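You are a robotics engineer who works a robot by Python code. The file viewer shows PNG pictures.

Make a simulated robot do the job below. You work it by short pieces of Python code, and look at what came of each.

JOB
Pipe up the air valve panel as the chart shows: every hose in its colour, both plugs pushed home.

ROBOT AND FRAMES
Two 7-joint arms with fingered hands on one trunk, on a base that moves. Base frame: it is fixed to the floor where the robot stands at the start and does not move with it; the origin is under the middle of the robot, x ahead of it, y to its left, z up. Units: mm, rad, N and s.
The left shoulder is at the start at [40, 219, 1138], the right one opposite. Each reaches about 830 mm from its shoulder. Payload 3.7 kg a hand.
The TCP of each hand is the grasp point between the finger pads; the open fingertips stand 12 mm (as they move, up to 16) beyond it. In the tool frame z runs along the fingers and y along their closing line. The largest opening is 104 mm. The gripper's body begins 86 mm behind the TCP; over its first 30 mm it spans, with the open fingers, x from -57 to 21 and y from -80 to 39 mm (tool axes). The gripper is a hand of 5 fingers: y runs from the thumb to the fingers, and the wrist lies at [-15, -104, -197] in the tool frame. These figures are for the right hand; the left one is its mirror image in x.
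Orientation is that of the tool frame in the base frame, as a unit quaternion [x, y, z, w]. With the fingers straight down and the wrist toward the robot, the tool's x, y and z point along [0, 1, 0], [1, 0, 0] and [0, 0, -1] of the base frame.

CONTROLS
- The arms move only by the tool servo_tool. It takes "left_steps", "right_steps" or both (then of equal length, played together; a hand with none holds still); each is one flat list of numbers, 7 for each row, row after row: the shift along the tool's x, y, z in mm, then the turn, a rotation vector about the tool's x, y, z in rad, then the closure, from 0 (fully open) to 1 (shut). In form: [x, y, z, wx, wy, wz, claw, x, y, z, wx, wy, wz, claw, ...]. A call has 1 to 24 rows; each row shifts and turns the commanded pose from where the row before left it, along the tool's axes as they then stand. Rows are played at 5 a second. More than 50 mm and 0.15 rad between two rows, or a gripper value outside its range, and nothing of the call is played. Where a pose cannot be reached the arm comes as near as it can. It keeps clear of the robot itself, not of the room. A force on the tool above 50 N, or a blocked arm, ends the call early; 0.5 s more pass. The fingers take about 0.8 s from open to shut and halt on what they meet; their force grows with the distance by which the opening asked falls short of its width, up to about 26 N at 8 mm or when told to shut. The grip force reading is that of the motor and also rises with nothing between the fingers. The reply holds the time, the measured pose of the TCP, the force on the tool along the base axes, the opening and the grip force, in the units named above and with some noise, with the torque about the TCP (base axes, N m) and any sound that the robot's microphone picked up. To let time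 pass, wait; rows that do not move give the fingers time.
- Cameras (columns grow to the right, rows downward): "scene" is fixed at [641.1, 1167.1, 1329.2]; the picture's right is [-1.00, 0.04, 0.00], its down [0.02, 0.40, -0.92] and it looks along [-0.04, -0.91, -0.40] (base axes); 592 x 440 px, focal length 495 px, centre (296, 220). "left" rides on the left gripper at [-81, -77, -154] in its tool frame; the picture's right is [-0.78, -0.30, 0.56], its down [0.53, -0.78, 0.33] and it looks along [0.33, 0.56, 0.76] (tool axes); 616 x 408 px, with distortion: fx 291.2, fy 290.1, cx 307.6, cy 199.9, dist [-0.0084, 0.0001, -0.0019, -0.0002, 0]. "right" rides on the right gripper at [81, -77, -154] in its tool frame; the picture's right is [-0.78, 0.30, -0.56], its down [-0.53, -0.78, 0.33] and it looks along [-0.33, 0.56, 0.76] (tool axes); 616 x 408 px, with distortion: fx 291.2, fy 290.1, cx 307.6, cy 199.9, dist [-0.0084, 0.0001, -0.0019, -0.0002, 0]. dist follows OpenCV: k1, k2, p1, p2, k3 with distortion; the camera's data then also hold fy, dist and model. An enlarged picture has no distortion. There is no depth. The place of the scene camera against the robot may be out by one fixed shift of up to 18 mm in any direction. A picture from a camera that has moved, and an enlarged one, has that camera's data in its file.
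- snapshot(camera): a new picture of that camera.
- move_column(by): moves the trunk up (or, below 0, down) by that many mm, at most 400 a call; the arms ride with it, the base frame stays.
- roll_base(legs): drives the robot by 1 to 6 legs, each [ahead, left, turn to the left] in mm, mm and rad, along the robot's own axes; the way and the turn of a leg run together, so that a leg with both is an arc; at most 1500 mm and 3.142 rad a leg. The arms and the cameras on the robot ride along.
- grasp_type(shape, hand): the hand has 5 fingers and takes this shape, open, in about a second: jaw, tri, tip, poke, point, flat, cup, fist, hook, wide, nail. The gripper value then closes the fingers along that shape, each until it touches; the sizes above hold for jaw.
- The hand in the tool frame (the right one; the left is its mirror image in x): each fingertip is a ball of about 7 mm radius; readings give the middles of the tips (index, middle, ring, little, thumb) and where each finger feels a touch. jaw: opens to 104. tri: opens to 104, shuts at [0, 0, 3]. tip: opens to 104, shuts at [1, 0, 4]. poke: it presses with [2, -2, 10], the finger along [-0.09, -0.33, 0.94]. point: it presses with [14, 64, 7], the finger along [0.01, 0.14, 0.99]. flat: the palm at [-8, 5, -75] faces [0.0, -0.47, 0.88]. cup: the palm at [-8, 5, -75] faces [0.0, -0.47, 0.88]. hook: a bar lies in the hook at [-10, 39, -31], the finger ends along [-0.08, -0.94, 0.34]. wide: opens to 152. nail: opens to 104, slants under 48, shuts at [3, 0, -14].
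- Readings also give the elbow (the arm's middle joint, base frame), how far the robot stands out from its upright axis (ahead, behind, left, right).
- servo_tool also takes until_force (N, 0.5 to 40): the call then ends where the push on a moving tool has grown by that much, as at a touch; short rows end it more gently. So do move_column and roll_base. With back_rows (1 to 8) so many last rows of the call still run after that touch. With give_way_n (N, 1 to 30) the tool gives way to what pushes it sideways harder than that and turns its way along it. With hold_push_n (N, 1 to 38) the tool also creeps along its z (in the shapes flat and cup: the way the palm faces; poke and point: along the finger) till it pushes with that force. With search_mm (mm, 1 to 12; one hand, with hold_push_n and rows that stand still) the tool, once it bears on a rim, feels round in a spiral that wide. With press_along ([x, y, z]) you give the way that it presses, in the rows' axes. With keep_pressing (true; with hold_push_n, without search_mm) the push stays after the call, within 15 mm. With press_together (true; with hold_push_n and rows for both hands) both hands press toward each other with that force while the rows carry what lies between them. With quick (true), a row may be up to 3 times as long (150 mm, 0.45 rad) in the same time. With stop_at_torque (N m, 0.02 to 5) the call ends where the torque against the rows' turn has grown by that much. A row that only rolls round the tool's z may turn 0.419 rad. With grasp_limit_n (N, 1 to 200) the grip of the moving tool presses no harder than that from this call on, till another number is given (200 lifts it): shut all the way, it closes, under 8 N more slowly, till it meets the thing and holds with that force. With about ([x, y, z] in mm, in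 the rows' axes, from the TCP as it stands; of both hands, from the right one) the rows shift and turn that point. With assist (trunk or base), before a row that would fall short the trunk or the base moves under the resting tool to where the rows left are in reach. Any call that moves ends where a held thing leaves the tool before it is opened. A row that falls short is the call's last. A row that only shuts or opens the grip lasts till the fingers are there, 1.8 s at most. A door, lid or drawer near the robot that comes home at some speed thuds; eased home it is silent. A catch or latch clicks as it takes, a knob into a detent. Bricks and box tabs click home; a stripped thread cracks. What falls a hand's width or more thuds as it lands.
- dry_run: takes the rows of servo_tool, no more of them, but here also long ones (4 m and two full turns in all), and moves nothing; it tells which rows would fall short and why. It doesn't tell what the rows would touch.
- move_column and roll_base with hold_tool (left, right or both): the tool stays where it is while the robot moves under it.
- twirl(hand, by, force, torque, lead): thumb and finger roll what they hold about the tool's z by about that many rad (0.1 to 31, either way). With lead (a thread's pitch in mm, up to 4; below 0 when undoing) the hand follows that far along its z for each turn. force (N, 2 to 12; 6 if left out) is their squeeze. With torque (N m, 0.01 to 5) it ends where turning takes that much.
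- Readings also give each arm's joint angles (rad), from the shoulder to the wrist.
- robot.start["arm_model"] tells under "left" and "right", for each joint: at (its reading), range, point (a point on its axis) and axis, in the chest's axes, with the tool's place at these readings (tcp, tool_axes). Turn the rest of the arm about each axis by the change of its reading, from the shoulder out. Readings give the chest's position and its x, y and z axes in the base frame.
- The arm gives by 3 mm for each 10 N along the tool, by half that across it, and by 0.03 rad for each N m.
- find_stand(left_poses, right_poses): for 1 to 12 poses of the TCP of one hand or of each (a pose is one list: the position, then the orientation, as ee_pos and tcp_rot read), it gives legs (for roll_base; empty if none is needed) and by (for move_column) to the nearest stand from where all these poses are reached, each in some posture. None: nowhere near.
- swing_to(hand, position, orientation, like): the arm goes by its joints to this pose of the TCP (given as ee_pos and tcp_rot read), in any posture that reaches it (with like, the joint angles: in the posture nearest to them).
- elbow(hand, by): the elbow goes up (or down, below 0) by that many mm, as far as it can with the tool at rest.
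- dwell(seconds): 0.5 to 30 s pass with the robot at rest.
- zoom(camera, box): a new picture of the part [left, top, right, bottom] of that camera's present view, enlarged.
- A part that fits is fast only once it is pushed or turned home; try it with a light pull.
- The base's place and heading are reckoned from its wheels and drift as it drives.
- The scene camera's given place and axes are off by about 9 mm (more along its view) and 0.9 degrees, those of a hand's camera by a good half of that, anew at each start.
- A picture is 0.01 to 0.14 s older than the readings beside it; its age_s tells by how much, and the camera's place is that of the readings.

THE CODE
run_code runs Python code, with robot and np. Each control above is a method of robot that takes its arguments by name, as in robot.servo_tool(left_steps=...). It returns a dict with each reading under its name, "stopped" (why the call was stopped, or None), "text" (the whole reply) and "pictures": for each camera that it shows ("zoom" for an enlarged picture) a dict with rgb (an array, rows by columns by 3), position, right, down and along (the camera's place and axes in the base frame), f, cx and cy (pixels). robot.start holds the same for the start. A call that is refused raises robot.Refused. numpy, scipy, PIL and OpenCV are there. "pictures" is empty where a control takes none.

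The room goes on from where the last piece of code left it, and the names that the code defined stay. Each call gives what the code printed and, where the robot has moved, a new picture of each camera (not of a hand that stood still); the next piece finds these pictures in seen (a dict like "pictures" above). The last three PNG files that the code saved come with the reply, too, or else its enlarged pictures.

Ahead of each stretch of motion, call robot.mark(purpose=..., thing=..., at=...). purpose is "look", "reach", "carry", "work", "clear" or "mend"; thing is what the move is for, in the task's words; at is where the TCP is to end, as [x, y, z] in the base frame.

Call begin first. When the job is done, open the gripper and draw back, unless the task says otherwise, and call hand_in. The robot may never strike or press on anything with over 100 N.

Request:
begin()

```text
The code runs in /workdir/runs/start0.
t: 0.0
left_ee_pos: [345.6, 342.1, 1144.9]
left_tcp_rot: [0.707, 0.708, 0.0, 0.001]
left_ft_force: [0.0, -0.3, -0.6]
left_torque: [-0.01, 0.01, -0.02]
left_grip_width: 103.7
left_finger_force: 0.1
left_shape: jaw
left_fingertips: [[-6.6, 58.1, 3.4], [11.0, 58.6, 4.0], [28.6, 59.6, 0.0], [43.3, 57.1, -18.9], [-0.1, -58.9, 1.7]]
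left_joint angles: [0.291, 1.806, 0.391, 2.182, 1.768, -1.466, 0.686]
left_elbow: [34.1, 527.5, 1221.0]
right_ee_pos: [360.0, -33.2, 1172.1]
right_tcp_rot: [0.708, 0.707, 0.0, 0.001]
right_ft_force: [-0.5, 0.1, 0.3]
right_torque: [-0.03, 0.0, -0.01]
right_grip_width: 103.5
right_finger_force: 0.0
right_shape: jaw
right_fingertips: [[6.6, 58.3, 3.7], [-11.2, 58.8, 3.9], [-27.9, 59.1, 0.0], [-43.4, 57.4, -18.7], [0.4, -59.2, 2.5]]
right_joint angles: [2.009, 0.382, -1.15, 2.021, -1.602, 1.96, -1.548]
right_elbow: [310.2, -320.5, 1271.8]
trunk travel left (down, up): [-375.0, 96.0]
robot x, y, heading: [0.9, -0.5, -0.002]
stands out: [435.0, 360.0, 602.0, 387.0]
chest position: [2.4, 2.0, 1136.4]
chest axes: [[1.0, 0.0, -0.0008], [0.0, 1.0, -0.0015], [0.0008, 0.0015, 1.0]]
at 0 s; pictures: scene, right, left
```

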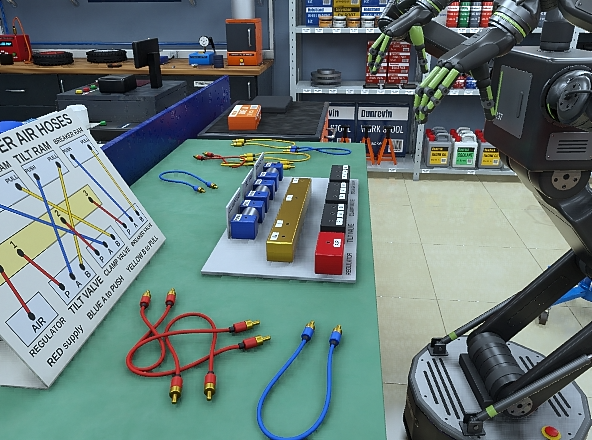

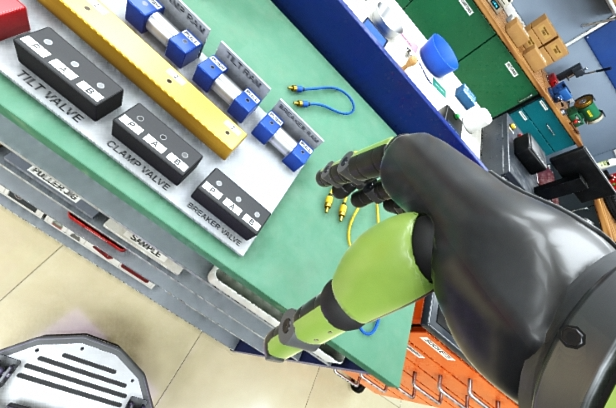

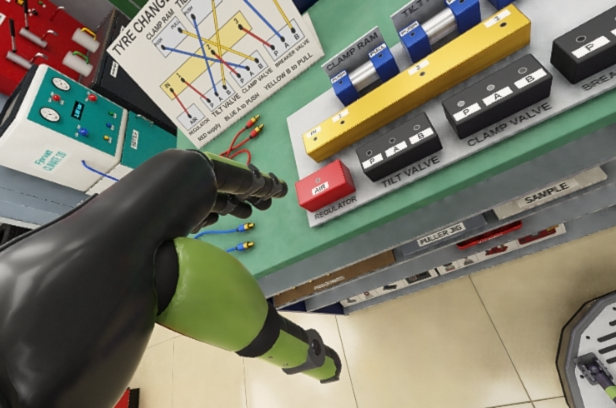

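```python
import json, time
from PIL import Image
print(robot.start.keys())
for k,v in robot.start['pictures'].items():
    print(k,{a:(b if a!='rgb' else b.shape) for a,b in v.items()})
print(robot.start['arm_model'])
def save(p,name,scale=1):
    im=Image.fromarray(np.asarray(p['rgb']).astype(np.uint8))
    if scale!=1: im=im.resize((int(im.width*scale),int(im.height*scale)),Image.LANCZOS)
    im.save(name)
z=robot.zoom(camera='scene',box=[0,100,180,400]); print(z['text']); save(z['pictures']['zoom'],'a.png')
z=robot.zoom(camera='left',box=[100,0,330,160]); save(z['pictures']['zoom'],'b.png')
z=robot.zoom(camera='scene',box=[190,130,380,290]); save(z['pictures']['zoom'],'c.png')
print({a:(b if a!='rgb' else b.shape) for a,b in z['pictures']['zoom'].items()})
```

```text
dict_keys(['stopped', 'text', 't', 'left_ee_pos', 'left_tcp_rot', 'left_ft_force', 'left_torque', 'left_grip_width', 'left_finger_force', 'left_shape', 'left_fingertips', 'left_joint angles', 'left_elbow', 'right_ee_pos', 'right_tcp_rot', 'right_ft_force', 'right_torque', 'right_grip_width', 'right_finger_force', 'right_shape', 'right_fingertips', 'right_joint angles', 'right_elbow', 'trunk travel left (down, up)', 'robot x, y, heading', 'stands out', 'chest position', 'chest axes', 'pictures', 'arm_model'])
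scene {'position': array([ 641.1, 1167.1, 1329.2]), 'right': array([-0.9992,  0.0412,  0.    ]), 'down': array([ 0.0166,  0.4028, -0.9151]), 'along': array([-0.0377, -0.9143, -0.4032]), 'f': 495.4, 'cx': 296.0, 'cy': 220.0, 'age_s': 0.089, 'rgb': (440, 592, 3)}
right {'position': array([ 282.3,   48.6, 1327.3]), 'right': array([ 0.2971, -0.7761,  0.5563]), 'down': array([-0.7782, -0.5343, -0.3298]), 'along': array([ 0.5532, -0.335 , -0.7628]), 'f': 291.2, 'cx': 307.6, 'cy': 199.9, 'fy': 290.1, 'dist': array([-0.0084,  0.0001, -0.0019, -0.0002,  0.    ]), 'model': 'radial', 'age_s': 0.051, 'rgb': (408, 616, 3)}
left {'position': array([ 269.9,  262.7, 1298.7]), 'right': array([-0.2964, -0.7774, -0.5548]), 'down': array([-0.7774,  0.5338, -0.3329]), 'along': array([ 0.555 ,  0.3326, -0.7625]), 'f': 291.2, 'cx': 307.6, 'cy': 199.9, 'fy': 290.1, 'dist': array([-0.0084,  0.0001, -0.0019, -0.0002,  0.    ]), 'model': 'radial', 'age_s': 0.022, 'rgb': (408, 616, 3)}
{'left': {'at': [0.29182, 1.80694, 0.39043, 2.18096, 1.76784, -1.46695, 0.68591], 'range': [[-1.15192, 2.96706], [-0.40143, 2.56563], [-2.56563, 2.56563], [0.03491, 2.51327], [-2.86234, 2.86234], [-2.00713, 2.00713], [-3.00197, 3.00197]], 'point': [[39.1, 148.9, 0.8], [39.1, 217.4, 0.9], [32.7, 309.9, 22.4], [33.3, 523.9, 84.9], [104.5, 479.8, 131.3], [239.2, 354.2, 206.9], [272.4, 354.3, 163.0]], 'axis': [[0.0, -1.0, -0.0015], [0.9575, -0.0004, 0.2884], [0.0675, -0.9719, -0.2254], [0.6238, 0.2174, -0.7507], [-0.6768, 0.6306, -0.3798], [-0.5054, -0.7732, -0.383], [-0.6025, -0.0015, 0.7981]], 'slides': [False, False, False, False, False, False, False], 'tcp': [343.9, 339.6, 9.7], 'tool_axes': [[-0.0001, 1.0, 0.0018], [1.0, 0.0001, 0.0009], [0.0009, 0.0018, -1.0]]}, 'right': {'at': [2.00922, 0.38258, -1.15035, 2.02196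, -1.60151, 1.95966, -1.54881], 'range': [[-1.15192, 2.96706], [-0.40143, 2.56563], [-2.56563, 2.56563], [0.03491, 2.51327], [-2.86234, 2.86234], [-2.00713, 2.00713], [-3.00197, 3.00197]], 'point': [[39.1, -152.3, 0.4], [39.1, -220.8, 0.3], [119.0, -256.4, 37.8], [308.1, -322.5, 135.6], [301.5, -235.2, 174.5], [252.7, -51.2, 232.7], [285.9, -51.1, 188.8]], 'axis': [[0.0, -1.0, -0.0015], [0.4252, 0.0013, -0.9051], [0.8397, -0.3739, 0.3939], [-0.5261, -0.3799, 0.7609], [-0.2447, 0.9245, 0.2923], [-0.7979, -0.0208, -0.6024], [0.6025, 0.0017, -0.7981]], 'slides': [False, False, False, False, False, False, False], 'tcp': [357.3, -35.8, 35.6], 'tool_axes': [[-0.0001, 1.0, 0.0021], [1.0, 0.0001, 0.0008], [0.0008, 0.0021, -1.0]]}}
1.47 times; it has an f, cx and cy of its own
{'position': array([ 641.1, 1167.1, 1329.2]), 'right': array([-0.9992,  0.0412,  0.    ]), 'down': array([ 0.0166,  0.4028, -0.9151]), 'along': array([-0.0377, -0.9143, -0.4032]), 'f': 1362.4, 'cx': 326.2, 'cy': 247.5, 'age_s': 0.089, 'rgb': (440, 592, 3)}
at 0 s; pictures: a.png, b.png, c.png
```

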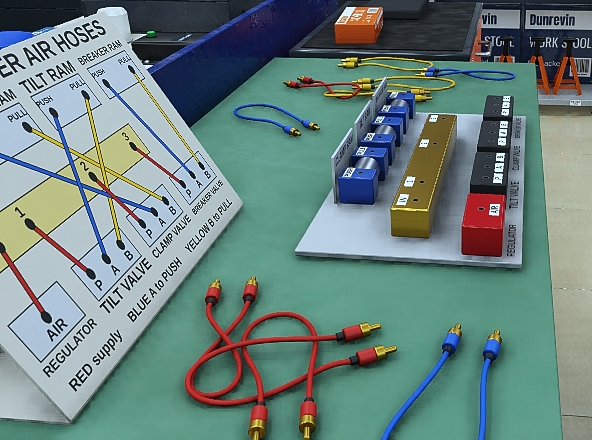

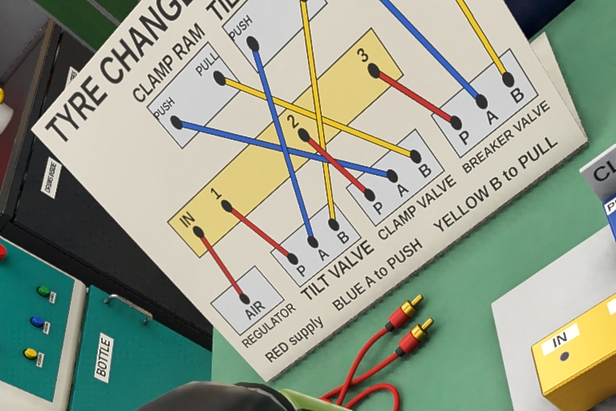

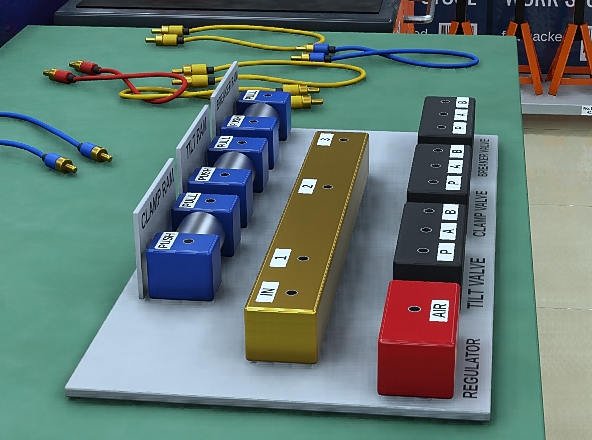

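```python
Z={}
def zoom(cam,box,name=None):
    z=robot.zoom(camera=cam,box=box); p=z['pictures']['zoom']
    if name: save(p,name); Z[name]=p
    return p
zoom('scene',[180,125,360,185],'a.png')
zoom('scene',[110,275,290,410],'b.png')
zoom('scene',[150,130,270,210],'c.png')
```

```text
at 0 s; pictures: a.png, b.png, c.png
```

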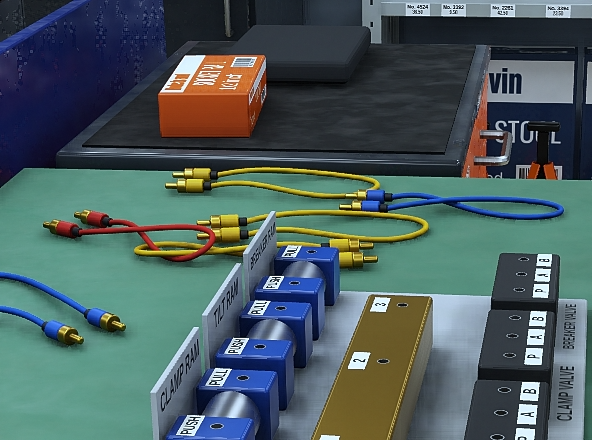

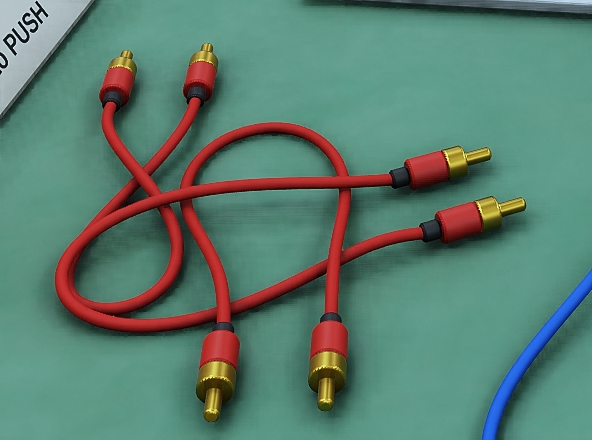

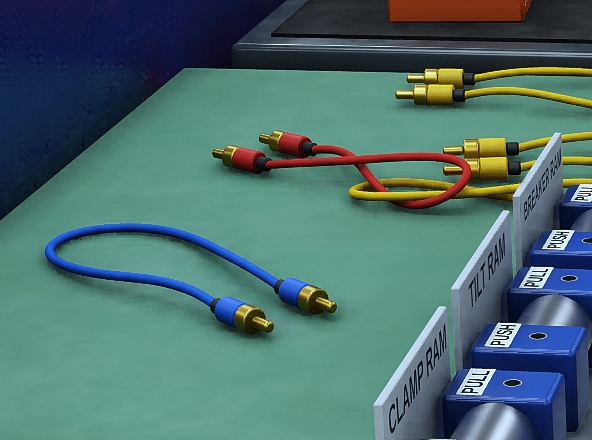

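```python
zoom('left',[270,0,616,230],'a.png')
zoom('right',[0,0,360,260],'b.png')
zoom('right',[260,60,440,360],'c.png')
```

```text
at 0 s; pictures: a.png, b.png, c.png
```

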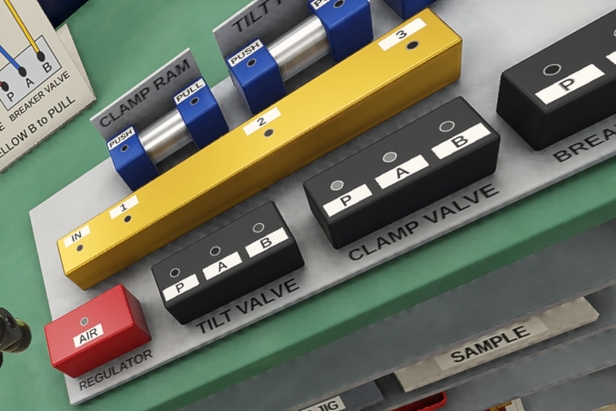

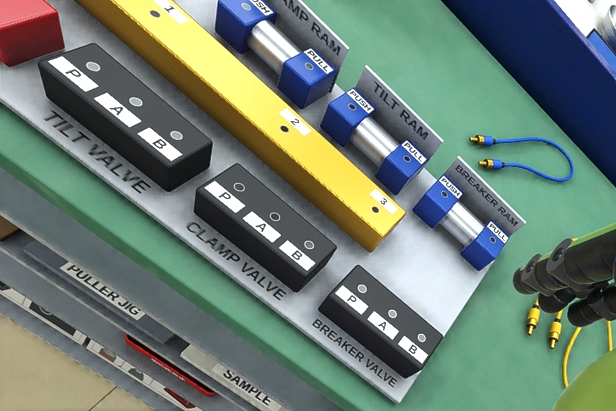

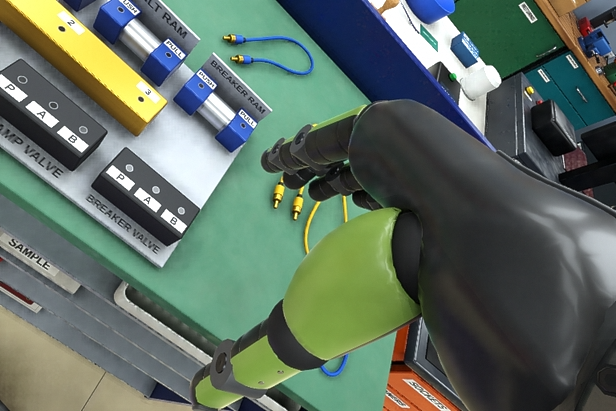

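```python
import cv2
from scipy.spatial.transform import Rotation as Rot
np.set_printoptions(precision=2,suppress=True,linewidth=160)
def camR(p): 
    M=np.array([p['right'],p['down'],p['along']],float)
    u,s,vt=np.linalg.svd(M); return u@vt
def Kof(p): return np.array([[p['f'],0,p['cx']],[0,p.get('fy',p['f']),p['cy']],[0,0,1.]])
def ray(p,uv):
    if 'dist' in p:
        n=cv2.undistortPoints(np.array([[uv]],float),Kof(p),np.array(p['dist'],float))[0,0]
    else: n=[(uv[0]-p['cx'])/p['f'],(uv[1]-p['cy'])/p.get('fy',p['f'])]
    d=camR(p).T@np.array([n[0],n[1],1.]); return np.array(p['position'],float),d/np.linalg.norm(d)
def proj(p,X):
    X=np.atleast_2d(np.array(X,float)); c=(X-p['position'])@camR(p).T
    uv,_=cv2.projectPoints(c,np.zeros(3),np.zeros(3),Kof(p),np.array(p.get('dist',np.zeros(5)),float))
    return uv[:,0].squeeze()
def tri(rays):
    A=np.zeros((3,3));b=np.zeros(3)
    for o,d in rays:
        M=np.eye(3)-np.outer(d,d);A+=M;b+=M@o
    X=np.linalg.solve(A,b)
    return X,[float(np.linalg.norm(np.cross(X-o,d))) for o,d in rays]
def onz(p,uv,z):
    o,d=ray(p,uv); return o+d*(z-o[2])/d[2]
Ls=Z['a.png'];Rs=Z['b.png'];Ss=zoom('scene',[190,130,380,290])
obs0={'AIR':dict(L=(84,321),S=(414,309)),
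'IN':dict(L=(80,248),S=(291,293)),
'M1':dict(L=(128,218),R=(155,13),S=(303,258)),
'M2':dict(L=(269,132),R=(285,128),S=(328,187)),
'M3':dict(L=(413,44),R=(375,209),S=(343,140)),
'TP':dict(L=(175,272),R=(93,66),S=(422,250)),
'TA':dict(L=(215,251),R=(136,101),S=(426,230)),
'TB':dict(L=(258,227),R=(177,134),S=(429,211)),
'CP':dict(L=(336,185),R=(239,187),S=(434,180)),
'CA':dict(L=(390,157),R=(275,216),S=(436,165)),
'CB':dict(L=(447,126),R=(309,244),S=(439,151)),
'BP':dict(L=(552,69),R=(362,288),S=(442,126)),
'BA':dict(R=(392,313),S=(444,114)),
'BB':dict(R=(422,338),S=(446,102)),
'Cpush':dict(L=(124,149),S=(188,241)),
'Cpull':dict(L=(194,101),R=(309,66),S=(210,203)),
'Tpush':dict(L=(251,62),R=(352,108),S=(224,176)),
'Tpull':dict(R=(407,161),S=(240,145)),
'Bpush':dict(R=(445,195),S=(252,122)),
'Bpull':dict(R=(493,240),S=(266,97)),
}
cams=dict(L=Ls,R=Rs,S=Ss)
H0={}
for k,v in obs0.items():
    X,e=tri([ray(cams[c],uv) for c,uv in v.items()]);H0[k]=X
    print(k,X,np.round(e,1), tri([ray(cams[c],uv) for c,uv in v.items() if c!='S']) if len(v)==3 else '')
```

```text
AIR [552.   389.34 941.57] [1.1 1.1] 
IN [630.04 363.3  941.61] [1.3 1.3] 
M1 [623.12 302.26 938.17] [7.  6.9 2.4] (array([647.82, 312.28, 911.58]), [2.0120877658822423, 2.012087765882299])
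M2 [601.51 166.21 938.81] [7.6 7.2 3.3] (array([625.55, 166.96, 912.56]), [2.0427459726547736, 2.0427459726549153])
M3 [584.04  56.98 939.67] [7.8 6.7 3.3] (array([605.9 ,  50.79, 914.7 ]), [2.600864654390174, 2.6008646543901923])
TP [539.08 291.47 938.01] [6.4 6.5 2.5] (array([557.23, 300.11, 912.73]), [1.4847390654937886, 1.4847390654938628])
TA [533.15 255.22 938.09] [6.8 7.  3.1] (array([552.04, 261.71, 911.89]), [1.2667299210113412, 1.2667299210116667])
TB [527.7 218.7 938.5] [6.9 7.  3.6] (array([546.24, 222.59, 913.04]), [1.355485642246163, 1.3554856422459247])
CP [517.24 158.73 940.02] [7.9 7.5 3.8] (array([536.19, 158.88, 912.84]), [2.1753433517401306, 2.1753433517398992])
CA [511.79 122.32 939.55] [7.5 7.1 4. ] (array([529.66, 120.06, 913.85]), [1.5670134990388243, 1.5670134990388072])
CB [506.01  86.41 939.52] [7.5 7.1 4.8] (array([523.67,  81.74, 914.59]), [1.7191693485383586, 1.7191693485384643])
BP [496.35  27.34 941.35] [8.1 7.1 4.7] (array([514.24,  18.49, 914.8 ]), [2.1460901129827974, 2.146090112982713])
BA [487.74 -13.99 941.49] [3.4 3.4] 
BB [481.68 -50.63 941.37] [3.7 3.7] 
Cpush [701.76 277.82 942.8 ] [1.3 1.3] 
Cpull [692.61 192.9  937.11] [8.4 7.8 2.7] (array([724.1 , 195.79, 909.18]), [3.2394736611675046, 3.2394736611675863])
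Tpush [683.41 136.24 937.4 ] [9.  8.2 2.8] (array([714.68, 135.15, 908.94]), [4.141843960519332, 4.141843960519222])
Tpull [669.49  51.32 935.17] [0.3 0.3] 
Bpush [659.87  -3.45 937.95] [0.2 0.2] 
Bpull [647.65 -78.19 938.26] [0.9 0.9]
at 0 s; pictures: 011_zoom.png
```

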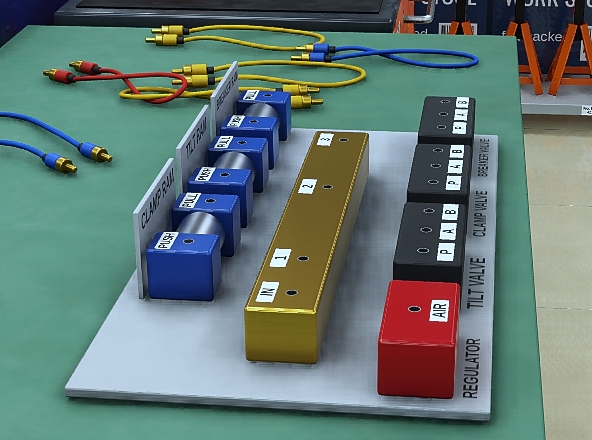

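```python
zoom('scene',[360,0,520,125],'a.png')
zoom('right',[20,20,120,90],'b.png')
zoom('scene',[215,190,315,265],'c.png')
```

```text
at 0 s; pictures: a.png, b.png, c.png
```

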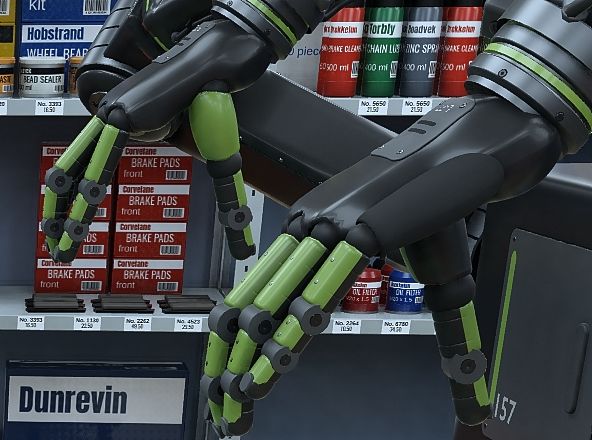

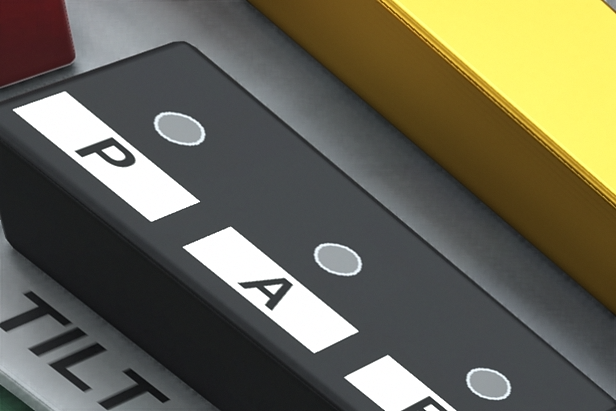

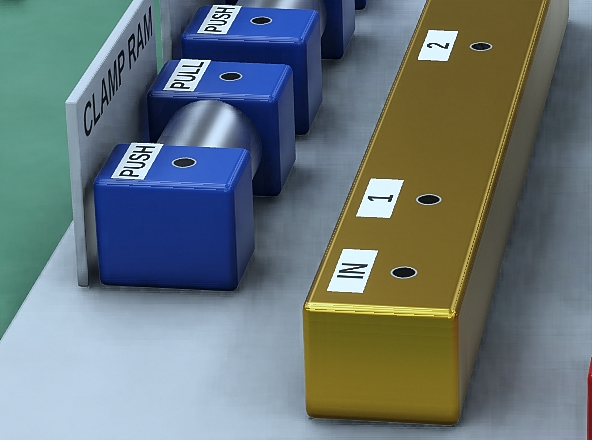

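```python
import os
from scipy import ndimage as ndi
from scipy.optimize import least_squares
def warp(p,c,half,res,ex=(1,0,0),ey=(0,1,0)):
    # top view: rows = -x , cols = -y
    hx,hy=(half,half) if np.isscalar(half) else half
    nx=int(2*hx*res)+1; ny=int(2*hy*res)+1
    a=np.linspace(hx,-hx,nx); b=np.linspace(hy,-hy,ny)
    A,B=np.meshgrid(a,b,indexing='ij')
    X=np.array(c,float)+A[...,None]*np.array(ex,float)+B[...,None]*np.array(ey,float)
    cc=(X.reshape(-1,3)-p['position'])@camR(p).T
    x=cc[:,0]/cc[:,2];y=cc[:,1]/cc[:,2]
    if 'dist' in p:
        k1,k2,p1,p2,k3=p['dist']; r2=x*x+y*y; rad=1+k1*r2+k2*r2*r2
        x,y=x*rad+2*p1*x*y+p2*(r2+2*x*x), y*rad+p1*(r2+2*y*y)+2*p2*x*y
    u=(x*p['f']+p['cx']).reshape(nx,ny).astype(np.float32); v=(y*p.get('fy',p['f'])+p['cy']).reshape(nx,ny).astype(np.float32)
    u[(cc[:,2]<=0).reshape(nx,ny)]=-10
    return cv2.remap(np.asarray(p['rgb']).astype(np.uint8),u,v,cv2.INTER_CUBIC),X
def ringfind(p,c,search=6,res=6,radii=np.arange(3.4,5.3,0.15)):
    im,X=warp(p,c,search+7,res)
    g=ndi.gaussian_filter(im.astype(float).sum(2)/3,0.8)
    n=int(6.5*res); yy,xx=np.mgrid[-n:n+1,-n:n+1]; rr=np.hypot(xx,yy)/res; an=np.arctan2(yy,xx)
    best=(-1,)
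    for r in radii:
        sc=[]
        for s in range(6):
            m=((an+np.pi)/(2*np.pi)*6).astype(int)%6==s
            k0=np.exp(-((rr-r)/0.25)**2)*m; k1=np.exp(-((rr-r-0.9)/0.3)**2)*m; k2=np.exp(-((rr-r+0.9)/0.3)**2)*m
            k=k0/k0.sum()-0.5*k1/k1.sum()-0.5*k2/k2.sum()
            sc.append(cv2.filter2D(g,-1,k))
        sc=np.sign(sc)*np.sqrt(np.abs(sc)); S=sc.mean(0); b=7*res
        S[:b]=-9;S[-b:]=-9;S[:,:b]=-9;S[:,-b:]=-9
        i,j=np.unravel_index(S.argmax(),S.shape)
        if S[i,j]>best[0]: best=(S[i,j],r,i,j,S)
    s,r,i,j,S=best
    def sub(a,b,c): 
        d=a-2*b+c
        return 0 if d>=0 or min(a,c)<-8 else 0.5*(a-c)/d
    di=sub(S[i-1,j],S[i,j],S[i+1,j]);dj=sub(S[i,j-1],S[i,j],S[i,j+1])
    P=X[i,j]+di*(X[1,0]-X[0,0])+dj*(X[0,1]-X[0,0])
    vis=im.copy(); cv2.circle(vis,(int(round(j+dj)),int(round(i+di))),int(r*res),(255,0,255),1)
    return P,s,r,vis
def zoomat(cam,base,X,w=100):
    uv=proj(base,X); H,W=base['rgb'].shape[:2]; h=w*H/W
    l=np.clip(uv[0]-w/2,0,W-w); t=np.clip(uv[1]-h/2,0,H-h)
    return robot.zoom(camera=cam,box=[float(l),float(t),float(l+w),float(t+h)])['pictures']['zoom']
def sheet(ims,name,cols=8,size=130):
    rows=(len(ims)+cols-1)//cols; out=np.zeros((rows*size,cols*size,3),np.uint8)
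    for n,(t,im) in enumerate(ims):
        a=cv2.resize(im,(size,size)); cv2.putText(a,t,(2,11),0,0.4,(0,255,0),1)
        out[n//cols*size:(n//cols+1)*size,n%cols*size:(n%cols+1)*size]=a
    Image.fromarray(out).save(name)
def nrm(p,X):
    c=camR(p)@(X-p['position']); return c[:2]/c[2]
st=robot.start; cn=dict(L='left',R='right',S='scene')
N0={};ims=[]
for k,v in obs0.items():
    for c,uv in v.items():
        X=onz(cams[c],uv,930 if c=='S' else 925); p=zoomat(cn[c],st['pictures'][cn[c]],X)
        P,s,r,vis=ringfind(p,X,search=4); N0[(k,c)]=nrm(p,P); ims.append((f'{k}{c} {s:.1f} {r:.2f}',vis))
sheet(ims,'a.png')
import glob
print(os.listdir('.')[:20])
```

```text
['now.json', '.link', '.new', 'a.png', '.mark', 'c.png', '.shown', 'printed.txt', 'pics', 'b.png']
at 0 s; pictures: a.png
```

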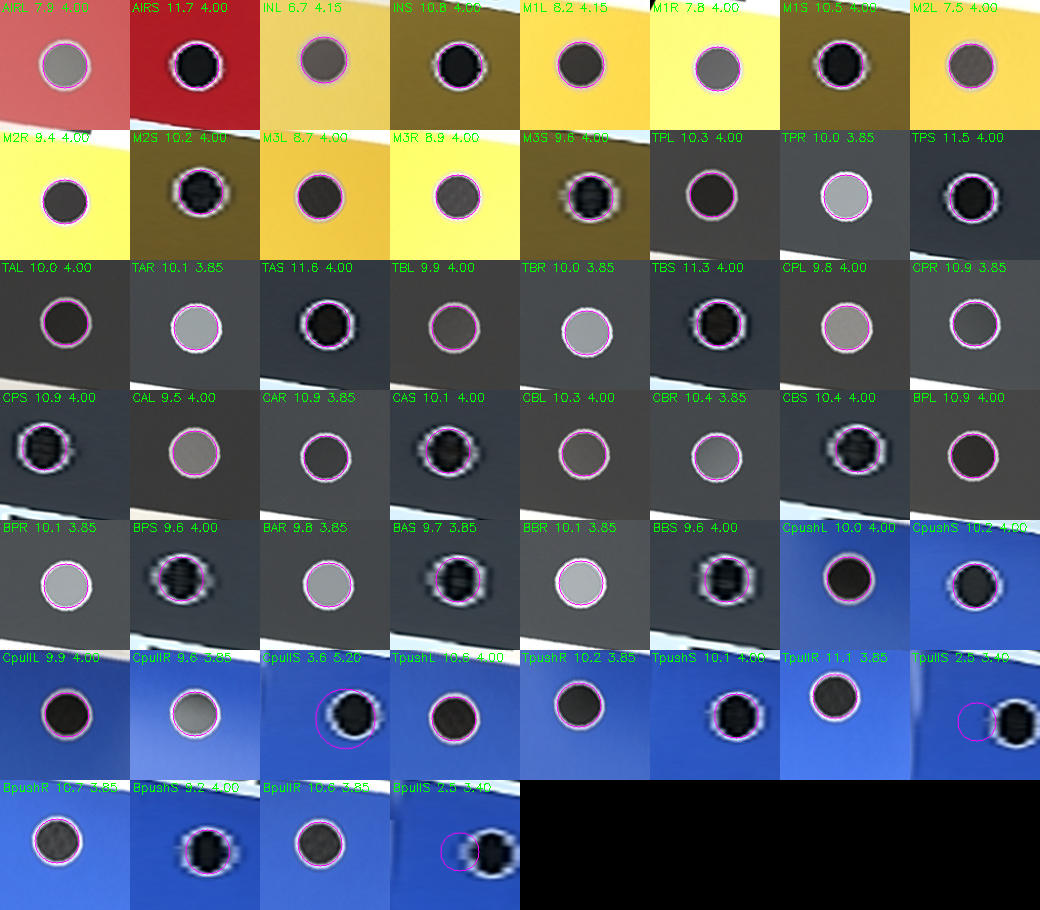

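```python
for k in ['Cpull','Tpull','Bpull']:
    X=onz(cams['S'],obs0[k]['S'],930); p=zoomat('scene',st['pictures']['scene'],X)
    P,s,r,vis=ringfind(p,X,search=9); N0[(k,'S')]=nrm(p,P); print(k,s,r)
names=list(obs0)
def ba0(x,ret=False):
    res=[]; P={k:np.array([x[19+2*i],x[20+2*i],x[18]]) for i,k in enumerate(names)}
    for j,c in enumerate('LRS'):
        p=st['pictures'][cn[c]]; dt=x[6*j:6*j+3]; dr=x[6*j+3:6*j+6]
        R=camR(p)@Rot.from_rotvec(dr).as_matrix().T; o=p['position']+dt
        for (k,cc),n in N0.items():
            if cc==c:
                q=R@(P[k]-o); res+=list((q[:2]/q[2]-n)/(0.0004 if c!='S' else 0.0002))
        res+=list(dt/(3 if c!='S' else 9))+list(dr/(0.006 if c!='S' else 0.01))
    return P if ret else np.array(res)
x0=np.r_[np.zeros(18),930,np.concatenate([H0[k][:2] for k in names])]
s=least_squares(ba0,x0); print(s.cost,len(s.fun)); print(s.x[:18].reshape(3,6)*[1,1,1,57,57,57]); 
cov=np.linalg.inv(s.jac.T@s.jac); print(np.sqrt(np.diag(cov))[:23])
H1=ba0(s.x,True); camfix0=s.x[:18].reshape(3,6).copy()
for k in names: print(k,H1[k])
d=H1['AIR']-H1['BB'];print(np.degrees(np.arctan2(d[0],d[1])))
d=H1['TP']-H1['BB'];ang=np.arctan2(d[0],d[1]);print(np.degrees(ang))
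Rp=Rot.from_euler('z',-ang).as_matrix()
for k in names: print(k,Rp.T@(H1[k]-H1['CA']))
```

```text
Cpull 10.011953616381918 3.9999999999999996
Tpull 9.765784939501978 3.8499999999999996
Bpull 8.619483875513145 3.9999999999999996
10.391781289976263 122
[[ 3.11 -3.21 -0.35 -0.5   0.17 -0.56]
 [-2.27  2.34  0.77 -0.3  -0.62  0.05]
 [-7.54  7.81 -3.77  0.05 -0.34  1.03]]
[2.1  2.21 2.16 0.   0.   0.   2.16 2.48 2.17 0.   0.   0.   4.95 8.02 3.09 0.   0.   0.   3.82 3.06 2.78 3.52 2.78]
AIR [560.42 383.16 931.09]
IN [640.26 355.99 931.09]
M1 [632.1  300.8  931.09]
M2 [611.55 162.52 931.09]
M3 [594.9   50.36 931.09]
TP [546.53 289.89 931.09]
TA [541.05 252.76 931.09]
TB [535.53 215.71 931.09]
CP [526.46 154.59 931.09]
CA [520.93 117.52 931.09]
CB [515.47  80.45 931.09]
BP [506.46  19.39 931.09]
BA [500.93 -17.65 931.09]
BB [495.42 -54.64 931.09]
Cpush [715.01 267.11 931.09]
Cpull [703.45 188.87 931.09]
Tpush [694.87 131.82 931.09]
Tpull [683.31  53.67 931.09]
Bpush [674.79  -3.35 931.09]
Bpull [663.18 -81.4  931.09]
8.444622185407814
8.438215538794905
AIR [  0.09 268.55   0.  ]
IN [ 83.05 253.4    0.  ]
M1 [ 83.07 197.6    0.  ]
M2 [83.04 57.81  0.  ]
M3 [ 83.03 -55.58   0.  ]
TP [  0.04 174.26   0.  ]
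TA [  0.07 136.73   0.  ]
TB [ 0.04 99.27  0.  ]
CP [ 0.03 37.47  0.  ]
CA [0. 0. 0.]
CB [  0.05 -37.48   0.  ]
BP [  0.09 -99.2    0.  ]
BA [   0.06 -136.64    0.  ]
BB [   0.04 -174.04    0.  ]
Cpush [170.04 176.45   0.  ]
Cpull [170.08  97.36   0.  ]
Tpush [169.97  39.67   0.  ]
Tpull [170.   -39.33   0.  ]
Bpush [169.93 -96.98   0.  ]
Bpull [ 169.91 -175.89    0.  ]
at 0 s; pictures: 067_zoom.png, 068_zoom.png, 069_zoom.png
```

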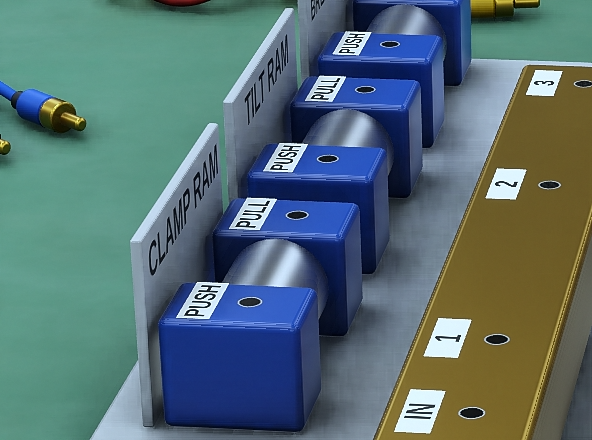

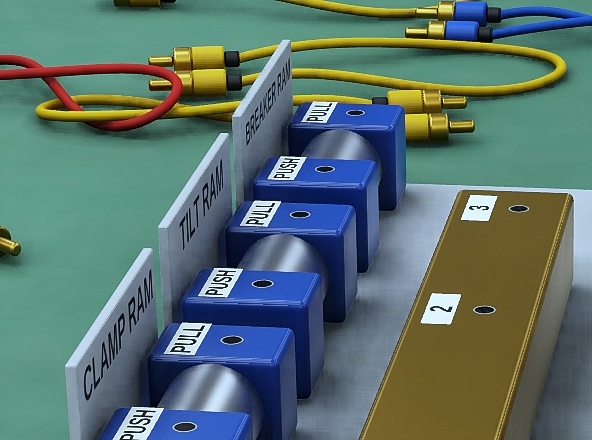

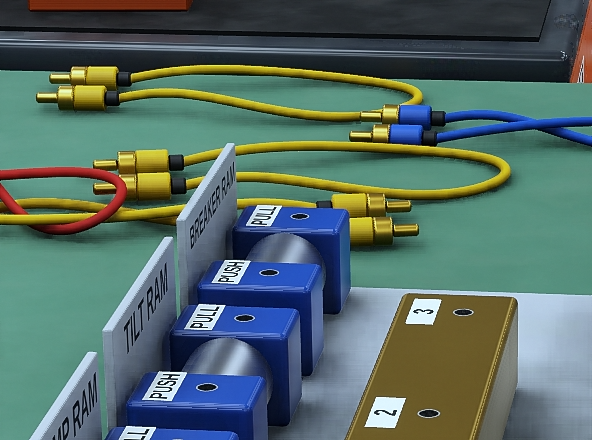

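```python
def fix0(p,c):
    j='LRS'.index(c); q=dict(p); R=camR(p)@Rot.from_rotvec(camfix0[j,3:]).as_matrix().T
    q['position']=p['position']+camfix0[j,:3]; q['right'],q['down'],q['along']=R; return q
A=fix0(zoom('scene',[130,280,230,354],'a.png'),'S')
B=fix0(zoom('left',[200,100,302,168],'b.png'),'L')
C=fix0(zoom('left',[190,205,292,273],'c.png'),'L')
```

```text
at 0 s; pictures: a.png, b.png, c.png
```

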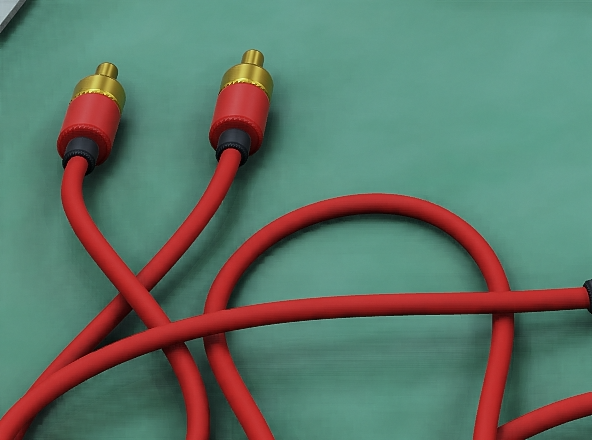

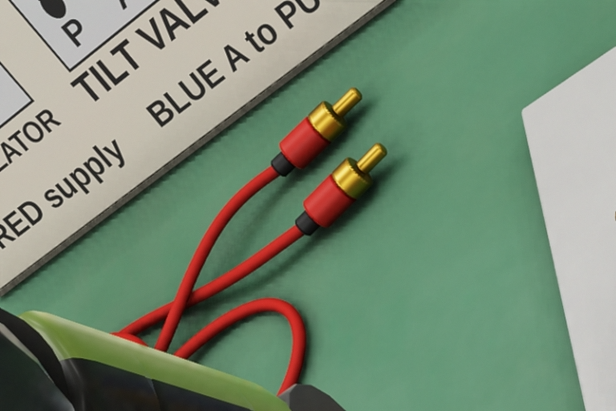

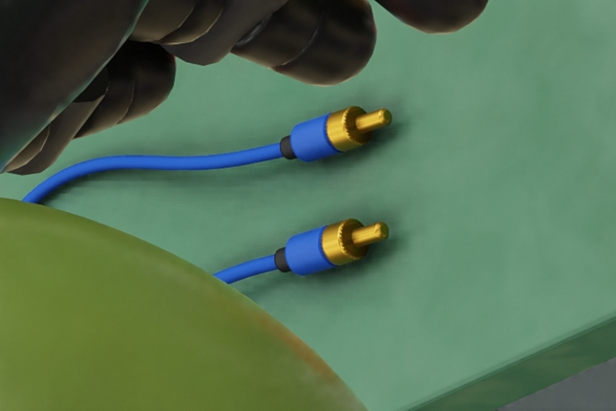

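```python
D=fix0(zoom('scene',[255,300,355,374],'a.png'),'S')
E=fix0(zoom('right',[270,70,372,138],'b.png'),'R')
F=fix0(zoom('right',[300,180,402,248],'c.png'),'R')
```

```text
at 0 s; pictures: a.png, b.png, c.png
```

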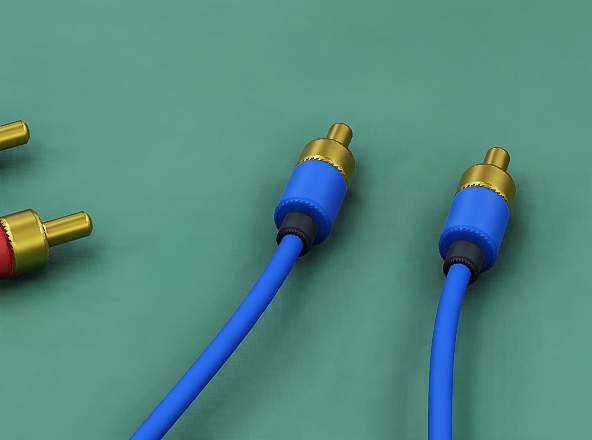

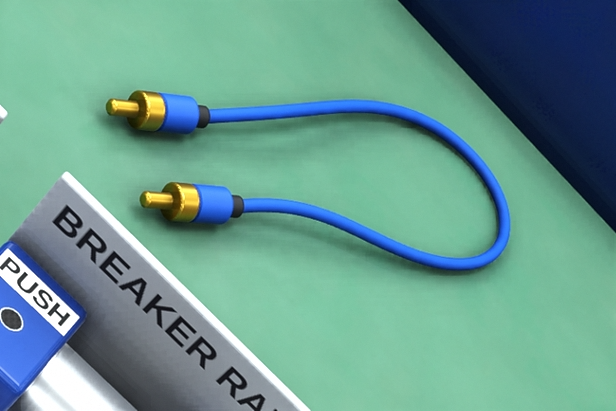

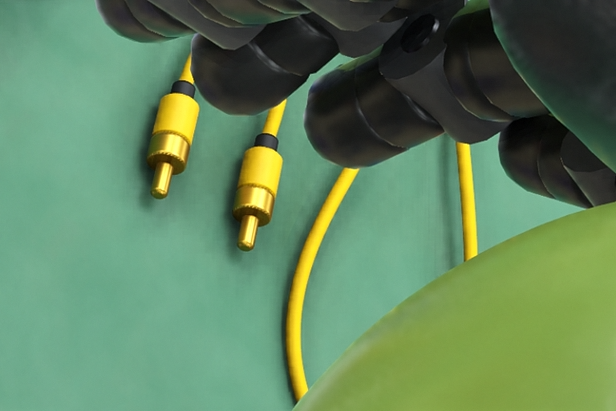

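```python
for n,rs in dict(r1=[(A,(107,68)),(B,(355,94))],r2=[(A,(253,55)),(B,(380,150))],b1=[(D,(341,129)),(C,(385,117))],b2=[(D,(497,153)),(C,(382,232))]).items():
    print(n,tri([ray(p,uv) for p,uv in rs]))
def mosaic(cam,fix,c,half,res,z,tile=100):
    base=robot.snapshot(camera=cam)['pictures'][cam]; H,W=base['rgb'].shape[:2]
    out,X=warp(fix(base),(c[0],c[1],z),half,res)
    uv=proj(fix(base),X[::10,::10].reshape(-1,3)); l,t=np.maximum(uv.min(0),0); r,b=np.minimum(uv.max(0),[W,H])
    th=tile*H/W
    for u in np.arange(l,r,tile-6):
        for v in np.arange(t,b,th-6):
            u0=min(u,W-tile);v0=min(v,H-th)
            p=fix(robot.zoom(camera=cam,box=[float(u0),float(v0),float(u0+tile),float(v0+th)])['pictures']['zoom'])
            im,_=warp(p,(c[0],c[1],z),half,res); q=dict(p); q['rgb']=np.full_like(p['rgb'],255); m,_=warp(q,(c[0],c[1],z),half,res)
            m=ndi.binary_erosion(m[...,0]>250,iterations=2,border_value=1); out[m]=im[m]
    return out,X
def grid(im,X,step=50):
    im=im.copy(); xs=X[:,0,0]; ys=X[0,:,1]
    for x in np.arange(np.ceil(xs.min()/step)*step,xs.max(),step):
        i=int(np.abs(xs-x).argmin()); im[i,::3]=255; cv2.putText(im,str(int(x)),(2,i-2),0,0.4,(255,255,255),1)
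    for y in np.arange(np.ceil(ys.min()/step)*step,ys.max(),step):
        j=int(np.abs(ys-y).argmin()); im[::3,j]=255; cv2.putText(im,str(int(y)),(j+2,12),0,0.4,(255,255,255),1)
    return im
fS=lambda p:fix0(p,'S')
mL,XL=mosaic('scene',fS,(700,620),(230,200),2,896,tile=120); Image.fromarray(grid(mL,XL)).save('a.png')
mR,XR=mosaic('scene',fS,(700,-250),(330,290),1.7,896); Image.fromarray(grid(mR,XR)).save('b.png')
```

```text
r1 (array([863.97, 468.68, 888.2 ]), [0.3729137173332505, 0.37291371733316653])
r2 (array([823.8 , 465.64, 889.65]), [0.4785254943536965, 0.47852549435346015])
b1 (array([596.85, 561.16, 887.93]), [0.401538233312433, 0.4015382333124787])
b2 (array([558.41, 573.1 , 888.24]), [0.7216083380377102, 0.721608338037756])
at 0 s; pictures: a.png, b.png
```

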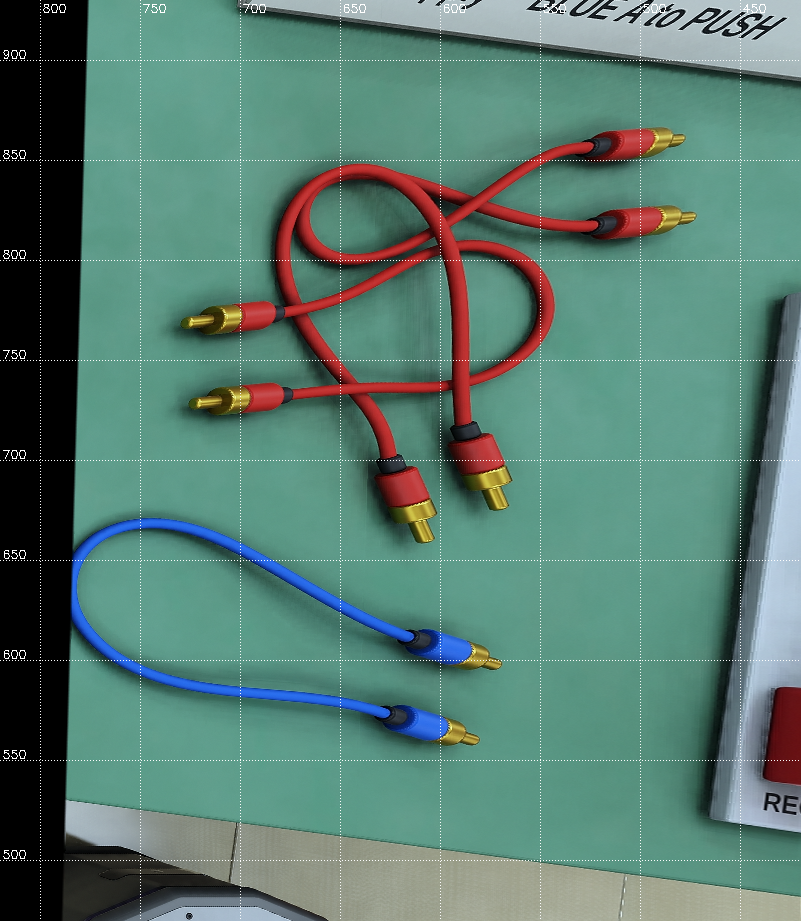

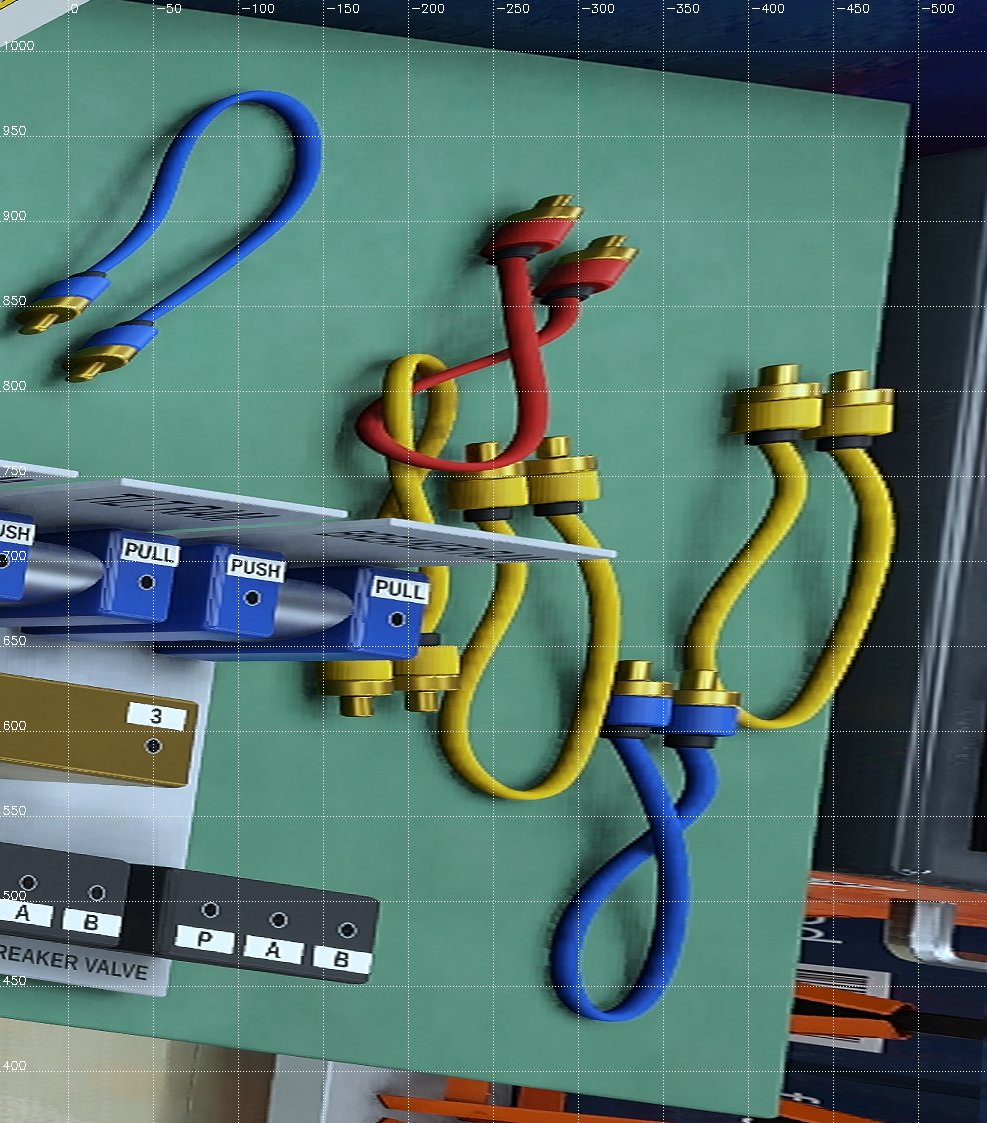

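```python
AM=robot.start['arm_model']
def rotm(ax,a):
    x,y,z=ax;c=np.cos(a);s=np.sin(a);C=1-c
    return np.array([[c+x*x*C,x*y*C-z*s,x*z*C+y*s],[y*x*C+z*s,c+y*y*C,y*z*C-x*s],[z*x*C-y*s,z*y*C+x*s,c+z*z*C]])
ARM={}
for h in ('left','right'):
    m=AM[h]; ax=np.array(m['axis']); ax/=np.linalg.norm(ax,axis=1)[:,None]
    T=np.array(m['tool_axes']).T; u,s_,vt=np.linalg.svd(T)
    ARM[h]=dict(q0=np.array(m['at']),rng=np.array(m['range']),pt=np.array(m['point']),ax=ax,tcp=np.array(m['tcp']),R=u@vt)
def fk(h,q):
    m=ARM[h];R=np.eye(3);t=np.zeros(3);ps=[];as_=[]
    for i in range(7):
        p=R@m['pt'][i]+t;a=R@m['ax'][i];ps.append(p);as_.append(a)
        Ri=rotm(a,q[i]-m['q0'][i]);R=Ri@R;t=Ri@(t-p)+p
    return R@m['tcp']+t,R@m['R'],np.array(ps),np.array(as_)
def ik(h,P,R,q,it=60,center=0.05):
    # P,R in chest frame
    m=ARM[h];q=np.array(q,float);lo=m['rng'][:,0]+0.03;hi=m['rng'][:,1]-0.03;mid=(lo+hi)/2;hw=(hi-lo)/2
    for k in range(it):
        p,Rc,ps,as_=fk(h,q); e=np.r_[(P-p)/300,Rot.from_matrix(R@Rc.T).as_rotvec()]
        J=np.r_[np.cross(as_,p-ps).T/300,as_.T]
        Ji=J.T@np.linalg.inv(J@J.T+1e-3*np.eye(6))
        g=-((q-mid)/hw)**5*center*4
        dq=Ji@e+(np.eye(7)-Ji@J)@g*(k<it-5); dq*=min(1,0.35/np.abs(dq).max())
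        q=np.clip(q+dq,lo,hi)
        if k>8 and np.abs(dq).max()<2e-3: break
    p,Rc,ps,_=fk(h,q)
    return q,np.linalg.norm(P-p),np.linalg.norm(Rot.from_matrix(R@Rc.T).as_rotvec()),float(np.min(np.minimum(q-m['rng'][:,0],m['rng'][:,1]-q))),ps
for h in ARM:
    p,R,ps,_=fk(h,st[h+'_joint angles']); print(p+st['chest position'],st[h+'_ee_pos'],ps[3]+st['chest position'])
    print(np.linalg.norm(ps[3]-ps[1]),np.linalg.norm(ps[5]-ps[3]),R.T@(ps[5]-p),R.T@ARM[h]['ax'][6])
    for c in [h]:
        pp=st['pictures'][c]; Rt=Rot.from_quat(st[h+'_tcp_rot']).as_matrix(); print(Rt.T@(pp['position']-st[h+'_ee_pos']),camR(pp)@Rt)
def Rgrasp(h,a,n,beta):
    # a: plug axis (to the pin); n: unit normal to a, the side the hand lies on; beta: angle between tool z and a. index side toward the hose
    a=np.array(a,float);a/=np.linalg.norm(a);n=np.array(n,float);n=n-a*(n@a);n/=np.linalg.norm(n)
    z=np.cos(beta)*a-np.sin(beta)*n; ix=-np.sin(beta)*a-np.cos(beta)*n
    x=ix if h=='right' else -ix
    return np.c_[x,np.cross(z,x),z]
print(Rgrasp('right',[0,-1,0],[0,0,1],np.pi/4),Rgrasp('right',[0,0,-1],[0,-1,0],np.pi/4))
rng=np.random.default_rng(0)
def bestik(h,P,R,n=8):
    out=[]
    for i in range(n):
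        m=ARM[h]; q0=np.array([0.6,0.6,0,1.5,0,0,0])+rng.normal(size=7)*[.5,.4,.6,.3,1.3,1,1.5]
        q,ep,er,mg,ps=ik(h,P,R,np.clip(q0,m['rng'][:,0]+.1,m['rng'][:,1]-.1))
        if ep<2 and er<0.01: out.append((mg,q,ps))
    return sorted(out,key=lambda t:-t[0])
t0=time.time()
for yaw in range(0,360,30):
    d=np.array([np.cos(np.radians(yaw)),np.sin(np.radians(yaw)),0]); s=''
    for P in ([520,-200,-190],[520,100,-190],[690,-200,-190]):
        o=bestik('right',np.array(P,float),Rgrasp('right',[0,0,-1],d,np.pi/4),5); s+=' %5.2f'%(o[0][0] if o else -1)
    s+=' | pick'
    for P in ([600,-300,-240],[600,100,-240],[800,-200,-240]):
        o=bestik('right',np.array(P,float),Rgrasp('right',d,[0,0,1],np.pi/4),5); s+=' %5.2f'%(o[0][0] if o else -1)
    print(yaw,s)
print(time.time()-t0)
```

```text
[ 346.31  341.13 1145.8 ] [345.6, 342.1, 1144.9] [  35.84  525.97 1221.04]
317.85514070189885 293.38865039827175 [  14.97 -104.52 -197.27] [-0.  -0.6 -0.8]
[ -79.51  -75.59 -153.79] [[-0.78 -0.3   0.56]
 [ 0.54 -0.78  0.33]
 [ 0.33  0.55  0.76]]
[ 359.86  -33.61 1172.16] [360.0, -33.2, 1172.1] [ 310.58 -320.33 1271.97]
317.82067321625493 293.43015971053677 [ -14.98 -104.44 -197.22] [-0.   0.6  0.8]
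[  81.47  -77.6  -155.43] [[-0.78  0.3  -0.55]
 [-0.53 -0.78  0.33]
 [-0.33  0.55  0.76]]
[[-0.    1.    0.  ]
 [ 0.71  0.   -0.71]
 [-0.71  0.   -0.71]] [[-0.    1.    0.  ]
 [ 0.71  0.    0.71]
 [ 0.71  0.   -0.71]]
0  -1.00 -1.00 -1.00 | pick  1.03  0.52 -1.00
30  -1.00 -1.00 -1.00 | pick  0.75  0.60 -1.00
60  -1.00 -1.00 -1.00 | pick -1.00  0.07 -1.00
90  -1.00 -1.00 -1.00 | pick -1.00 -1.00 -1.00
120   0.03 -1.00 -1.00 | pick -1.00 -1.00 -1.00
150   0.18 -1.00  0.10 | pick -1.00 -1.00 -1.00
180   0.23 -1.00  0.33 | pick -1.00 -1.00 -1.00
210   0.29  0.06  0.64 | pick -1.00 -1.00 -1.00
240   0.36  0.40  0.81 | pick  0.27 -1.00 -1.00
270   0.68  0.67  0.83 | pick  0.43 -1.00 -1.00
300   0.84  0.75 -1.00 | pick  0.69  0.11 -1.00
330   0.28  0.33 -1.00 | pick  0.76  0.41  0.41
7.077244997024536
at 0 s; pictures: none, as the robot has not moved
```

```python
robot.mark(purpose='reach',thing='hose plugs',at=[float(v) for v in st['left_ee_pos']])
r=robot.grasp_type(shape='tip',hand='left'); r=robot.grasp_type(shape='tip',hand='right'); print(r['text'])
zoom('scene',[360,0,520,125],'a.png')
```

```text
t: 1.8
left_ee_pos: [345.4, 342.3, 1144.7]
left_tcp_rot: [0.707, 0.708, -0.001, 0.0]
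left_ft_force: [0.0, -1.2, 0.4]
left_torque: [0.03, 0.0, 0.01]
left_grip_width: 104.1
left_finger_force: 0.0
left_shape: tip
left_fingertips: [[0.5, 57.8, 2.3], [9.1, -3.6, -47.2], [24.9, -7.5, -54.7], [35.7, -7.7, -60.7], [-0.1, -60.9, 2.3]]
left_joint angles: [0.293, 1.805, 0.389, 2.18, 1.768, -1.47, 0.686]
left_elbow: [34.1, 527.5, 1221.0]
right_ee_pos: [359.8, -33.0, 1172.3]
right_tcp_rot: [0.708, 0.707, -0.001, 0.0]
right_ft_force: [-0.3, -0.2, 0.1]
right_torque: [0.0, 0.01, 0.01]
right_grip_width: 103.2
right_finger_force: 0.0
right_shape: tip
right_fingertips: [[0.9, 58.4, 2.9], [-8.6, -3.9, -42.0], [-24.7, -8.1, -50.1], [-35.3, -9.7, -55.0], [0.4, -59.2, 2.5]]
right_joint angles: [2.011, 0.38, -1.15, 2.021, -1.6, 1.96, -1.548]
right_elbow: [306.8, -321.6, 1271.1]
trunk travel left (down, up): [-375.0, 96.0]
robot x, y, heading: [0.9, -0.5, -0.002]
stands out: [426.0, 360.0, 602.0, 387.0]
chest position: [2.4, 2.0, 1136.4]
chest axes: [[1.0, 0.0, -0.0008], [0.0, 1.0, -0.0015], [0.0008, 0.0015, 1.0]]
at 2 s; pictures: scene, a.png
```

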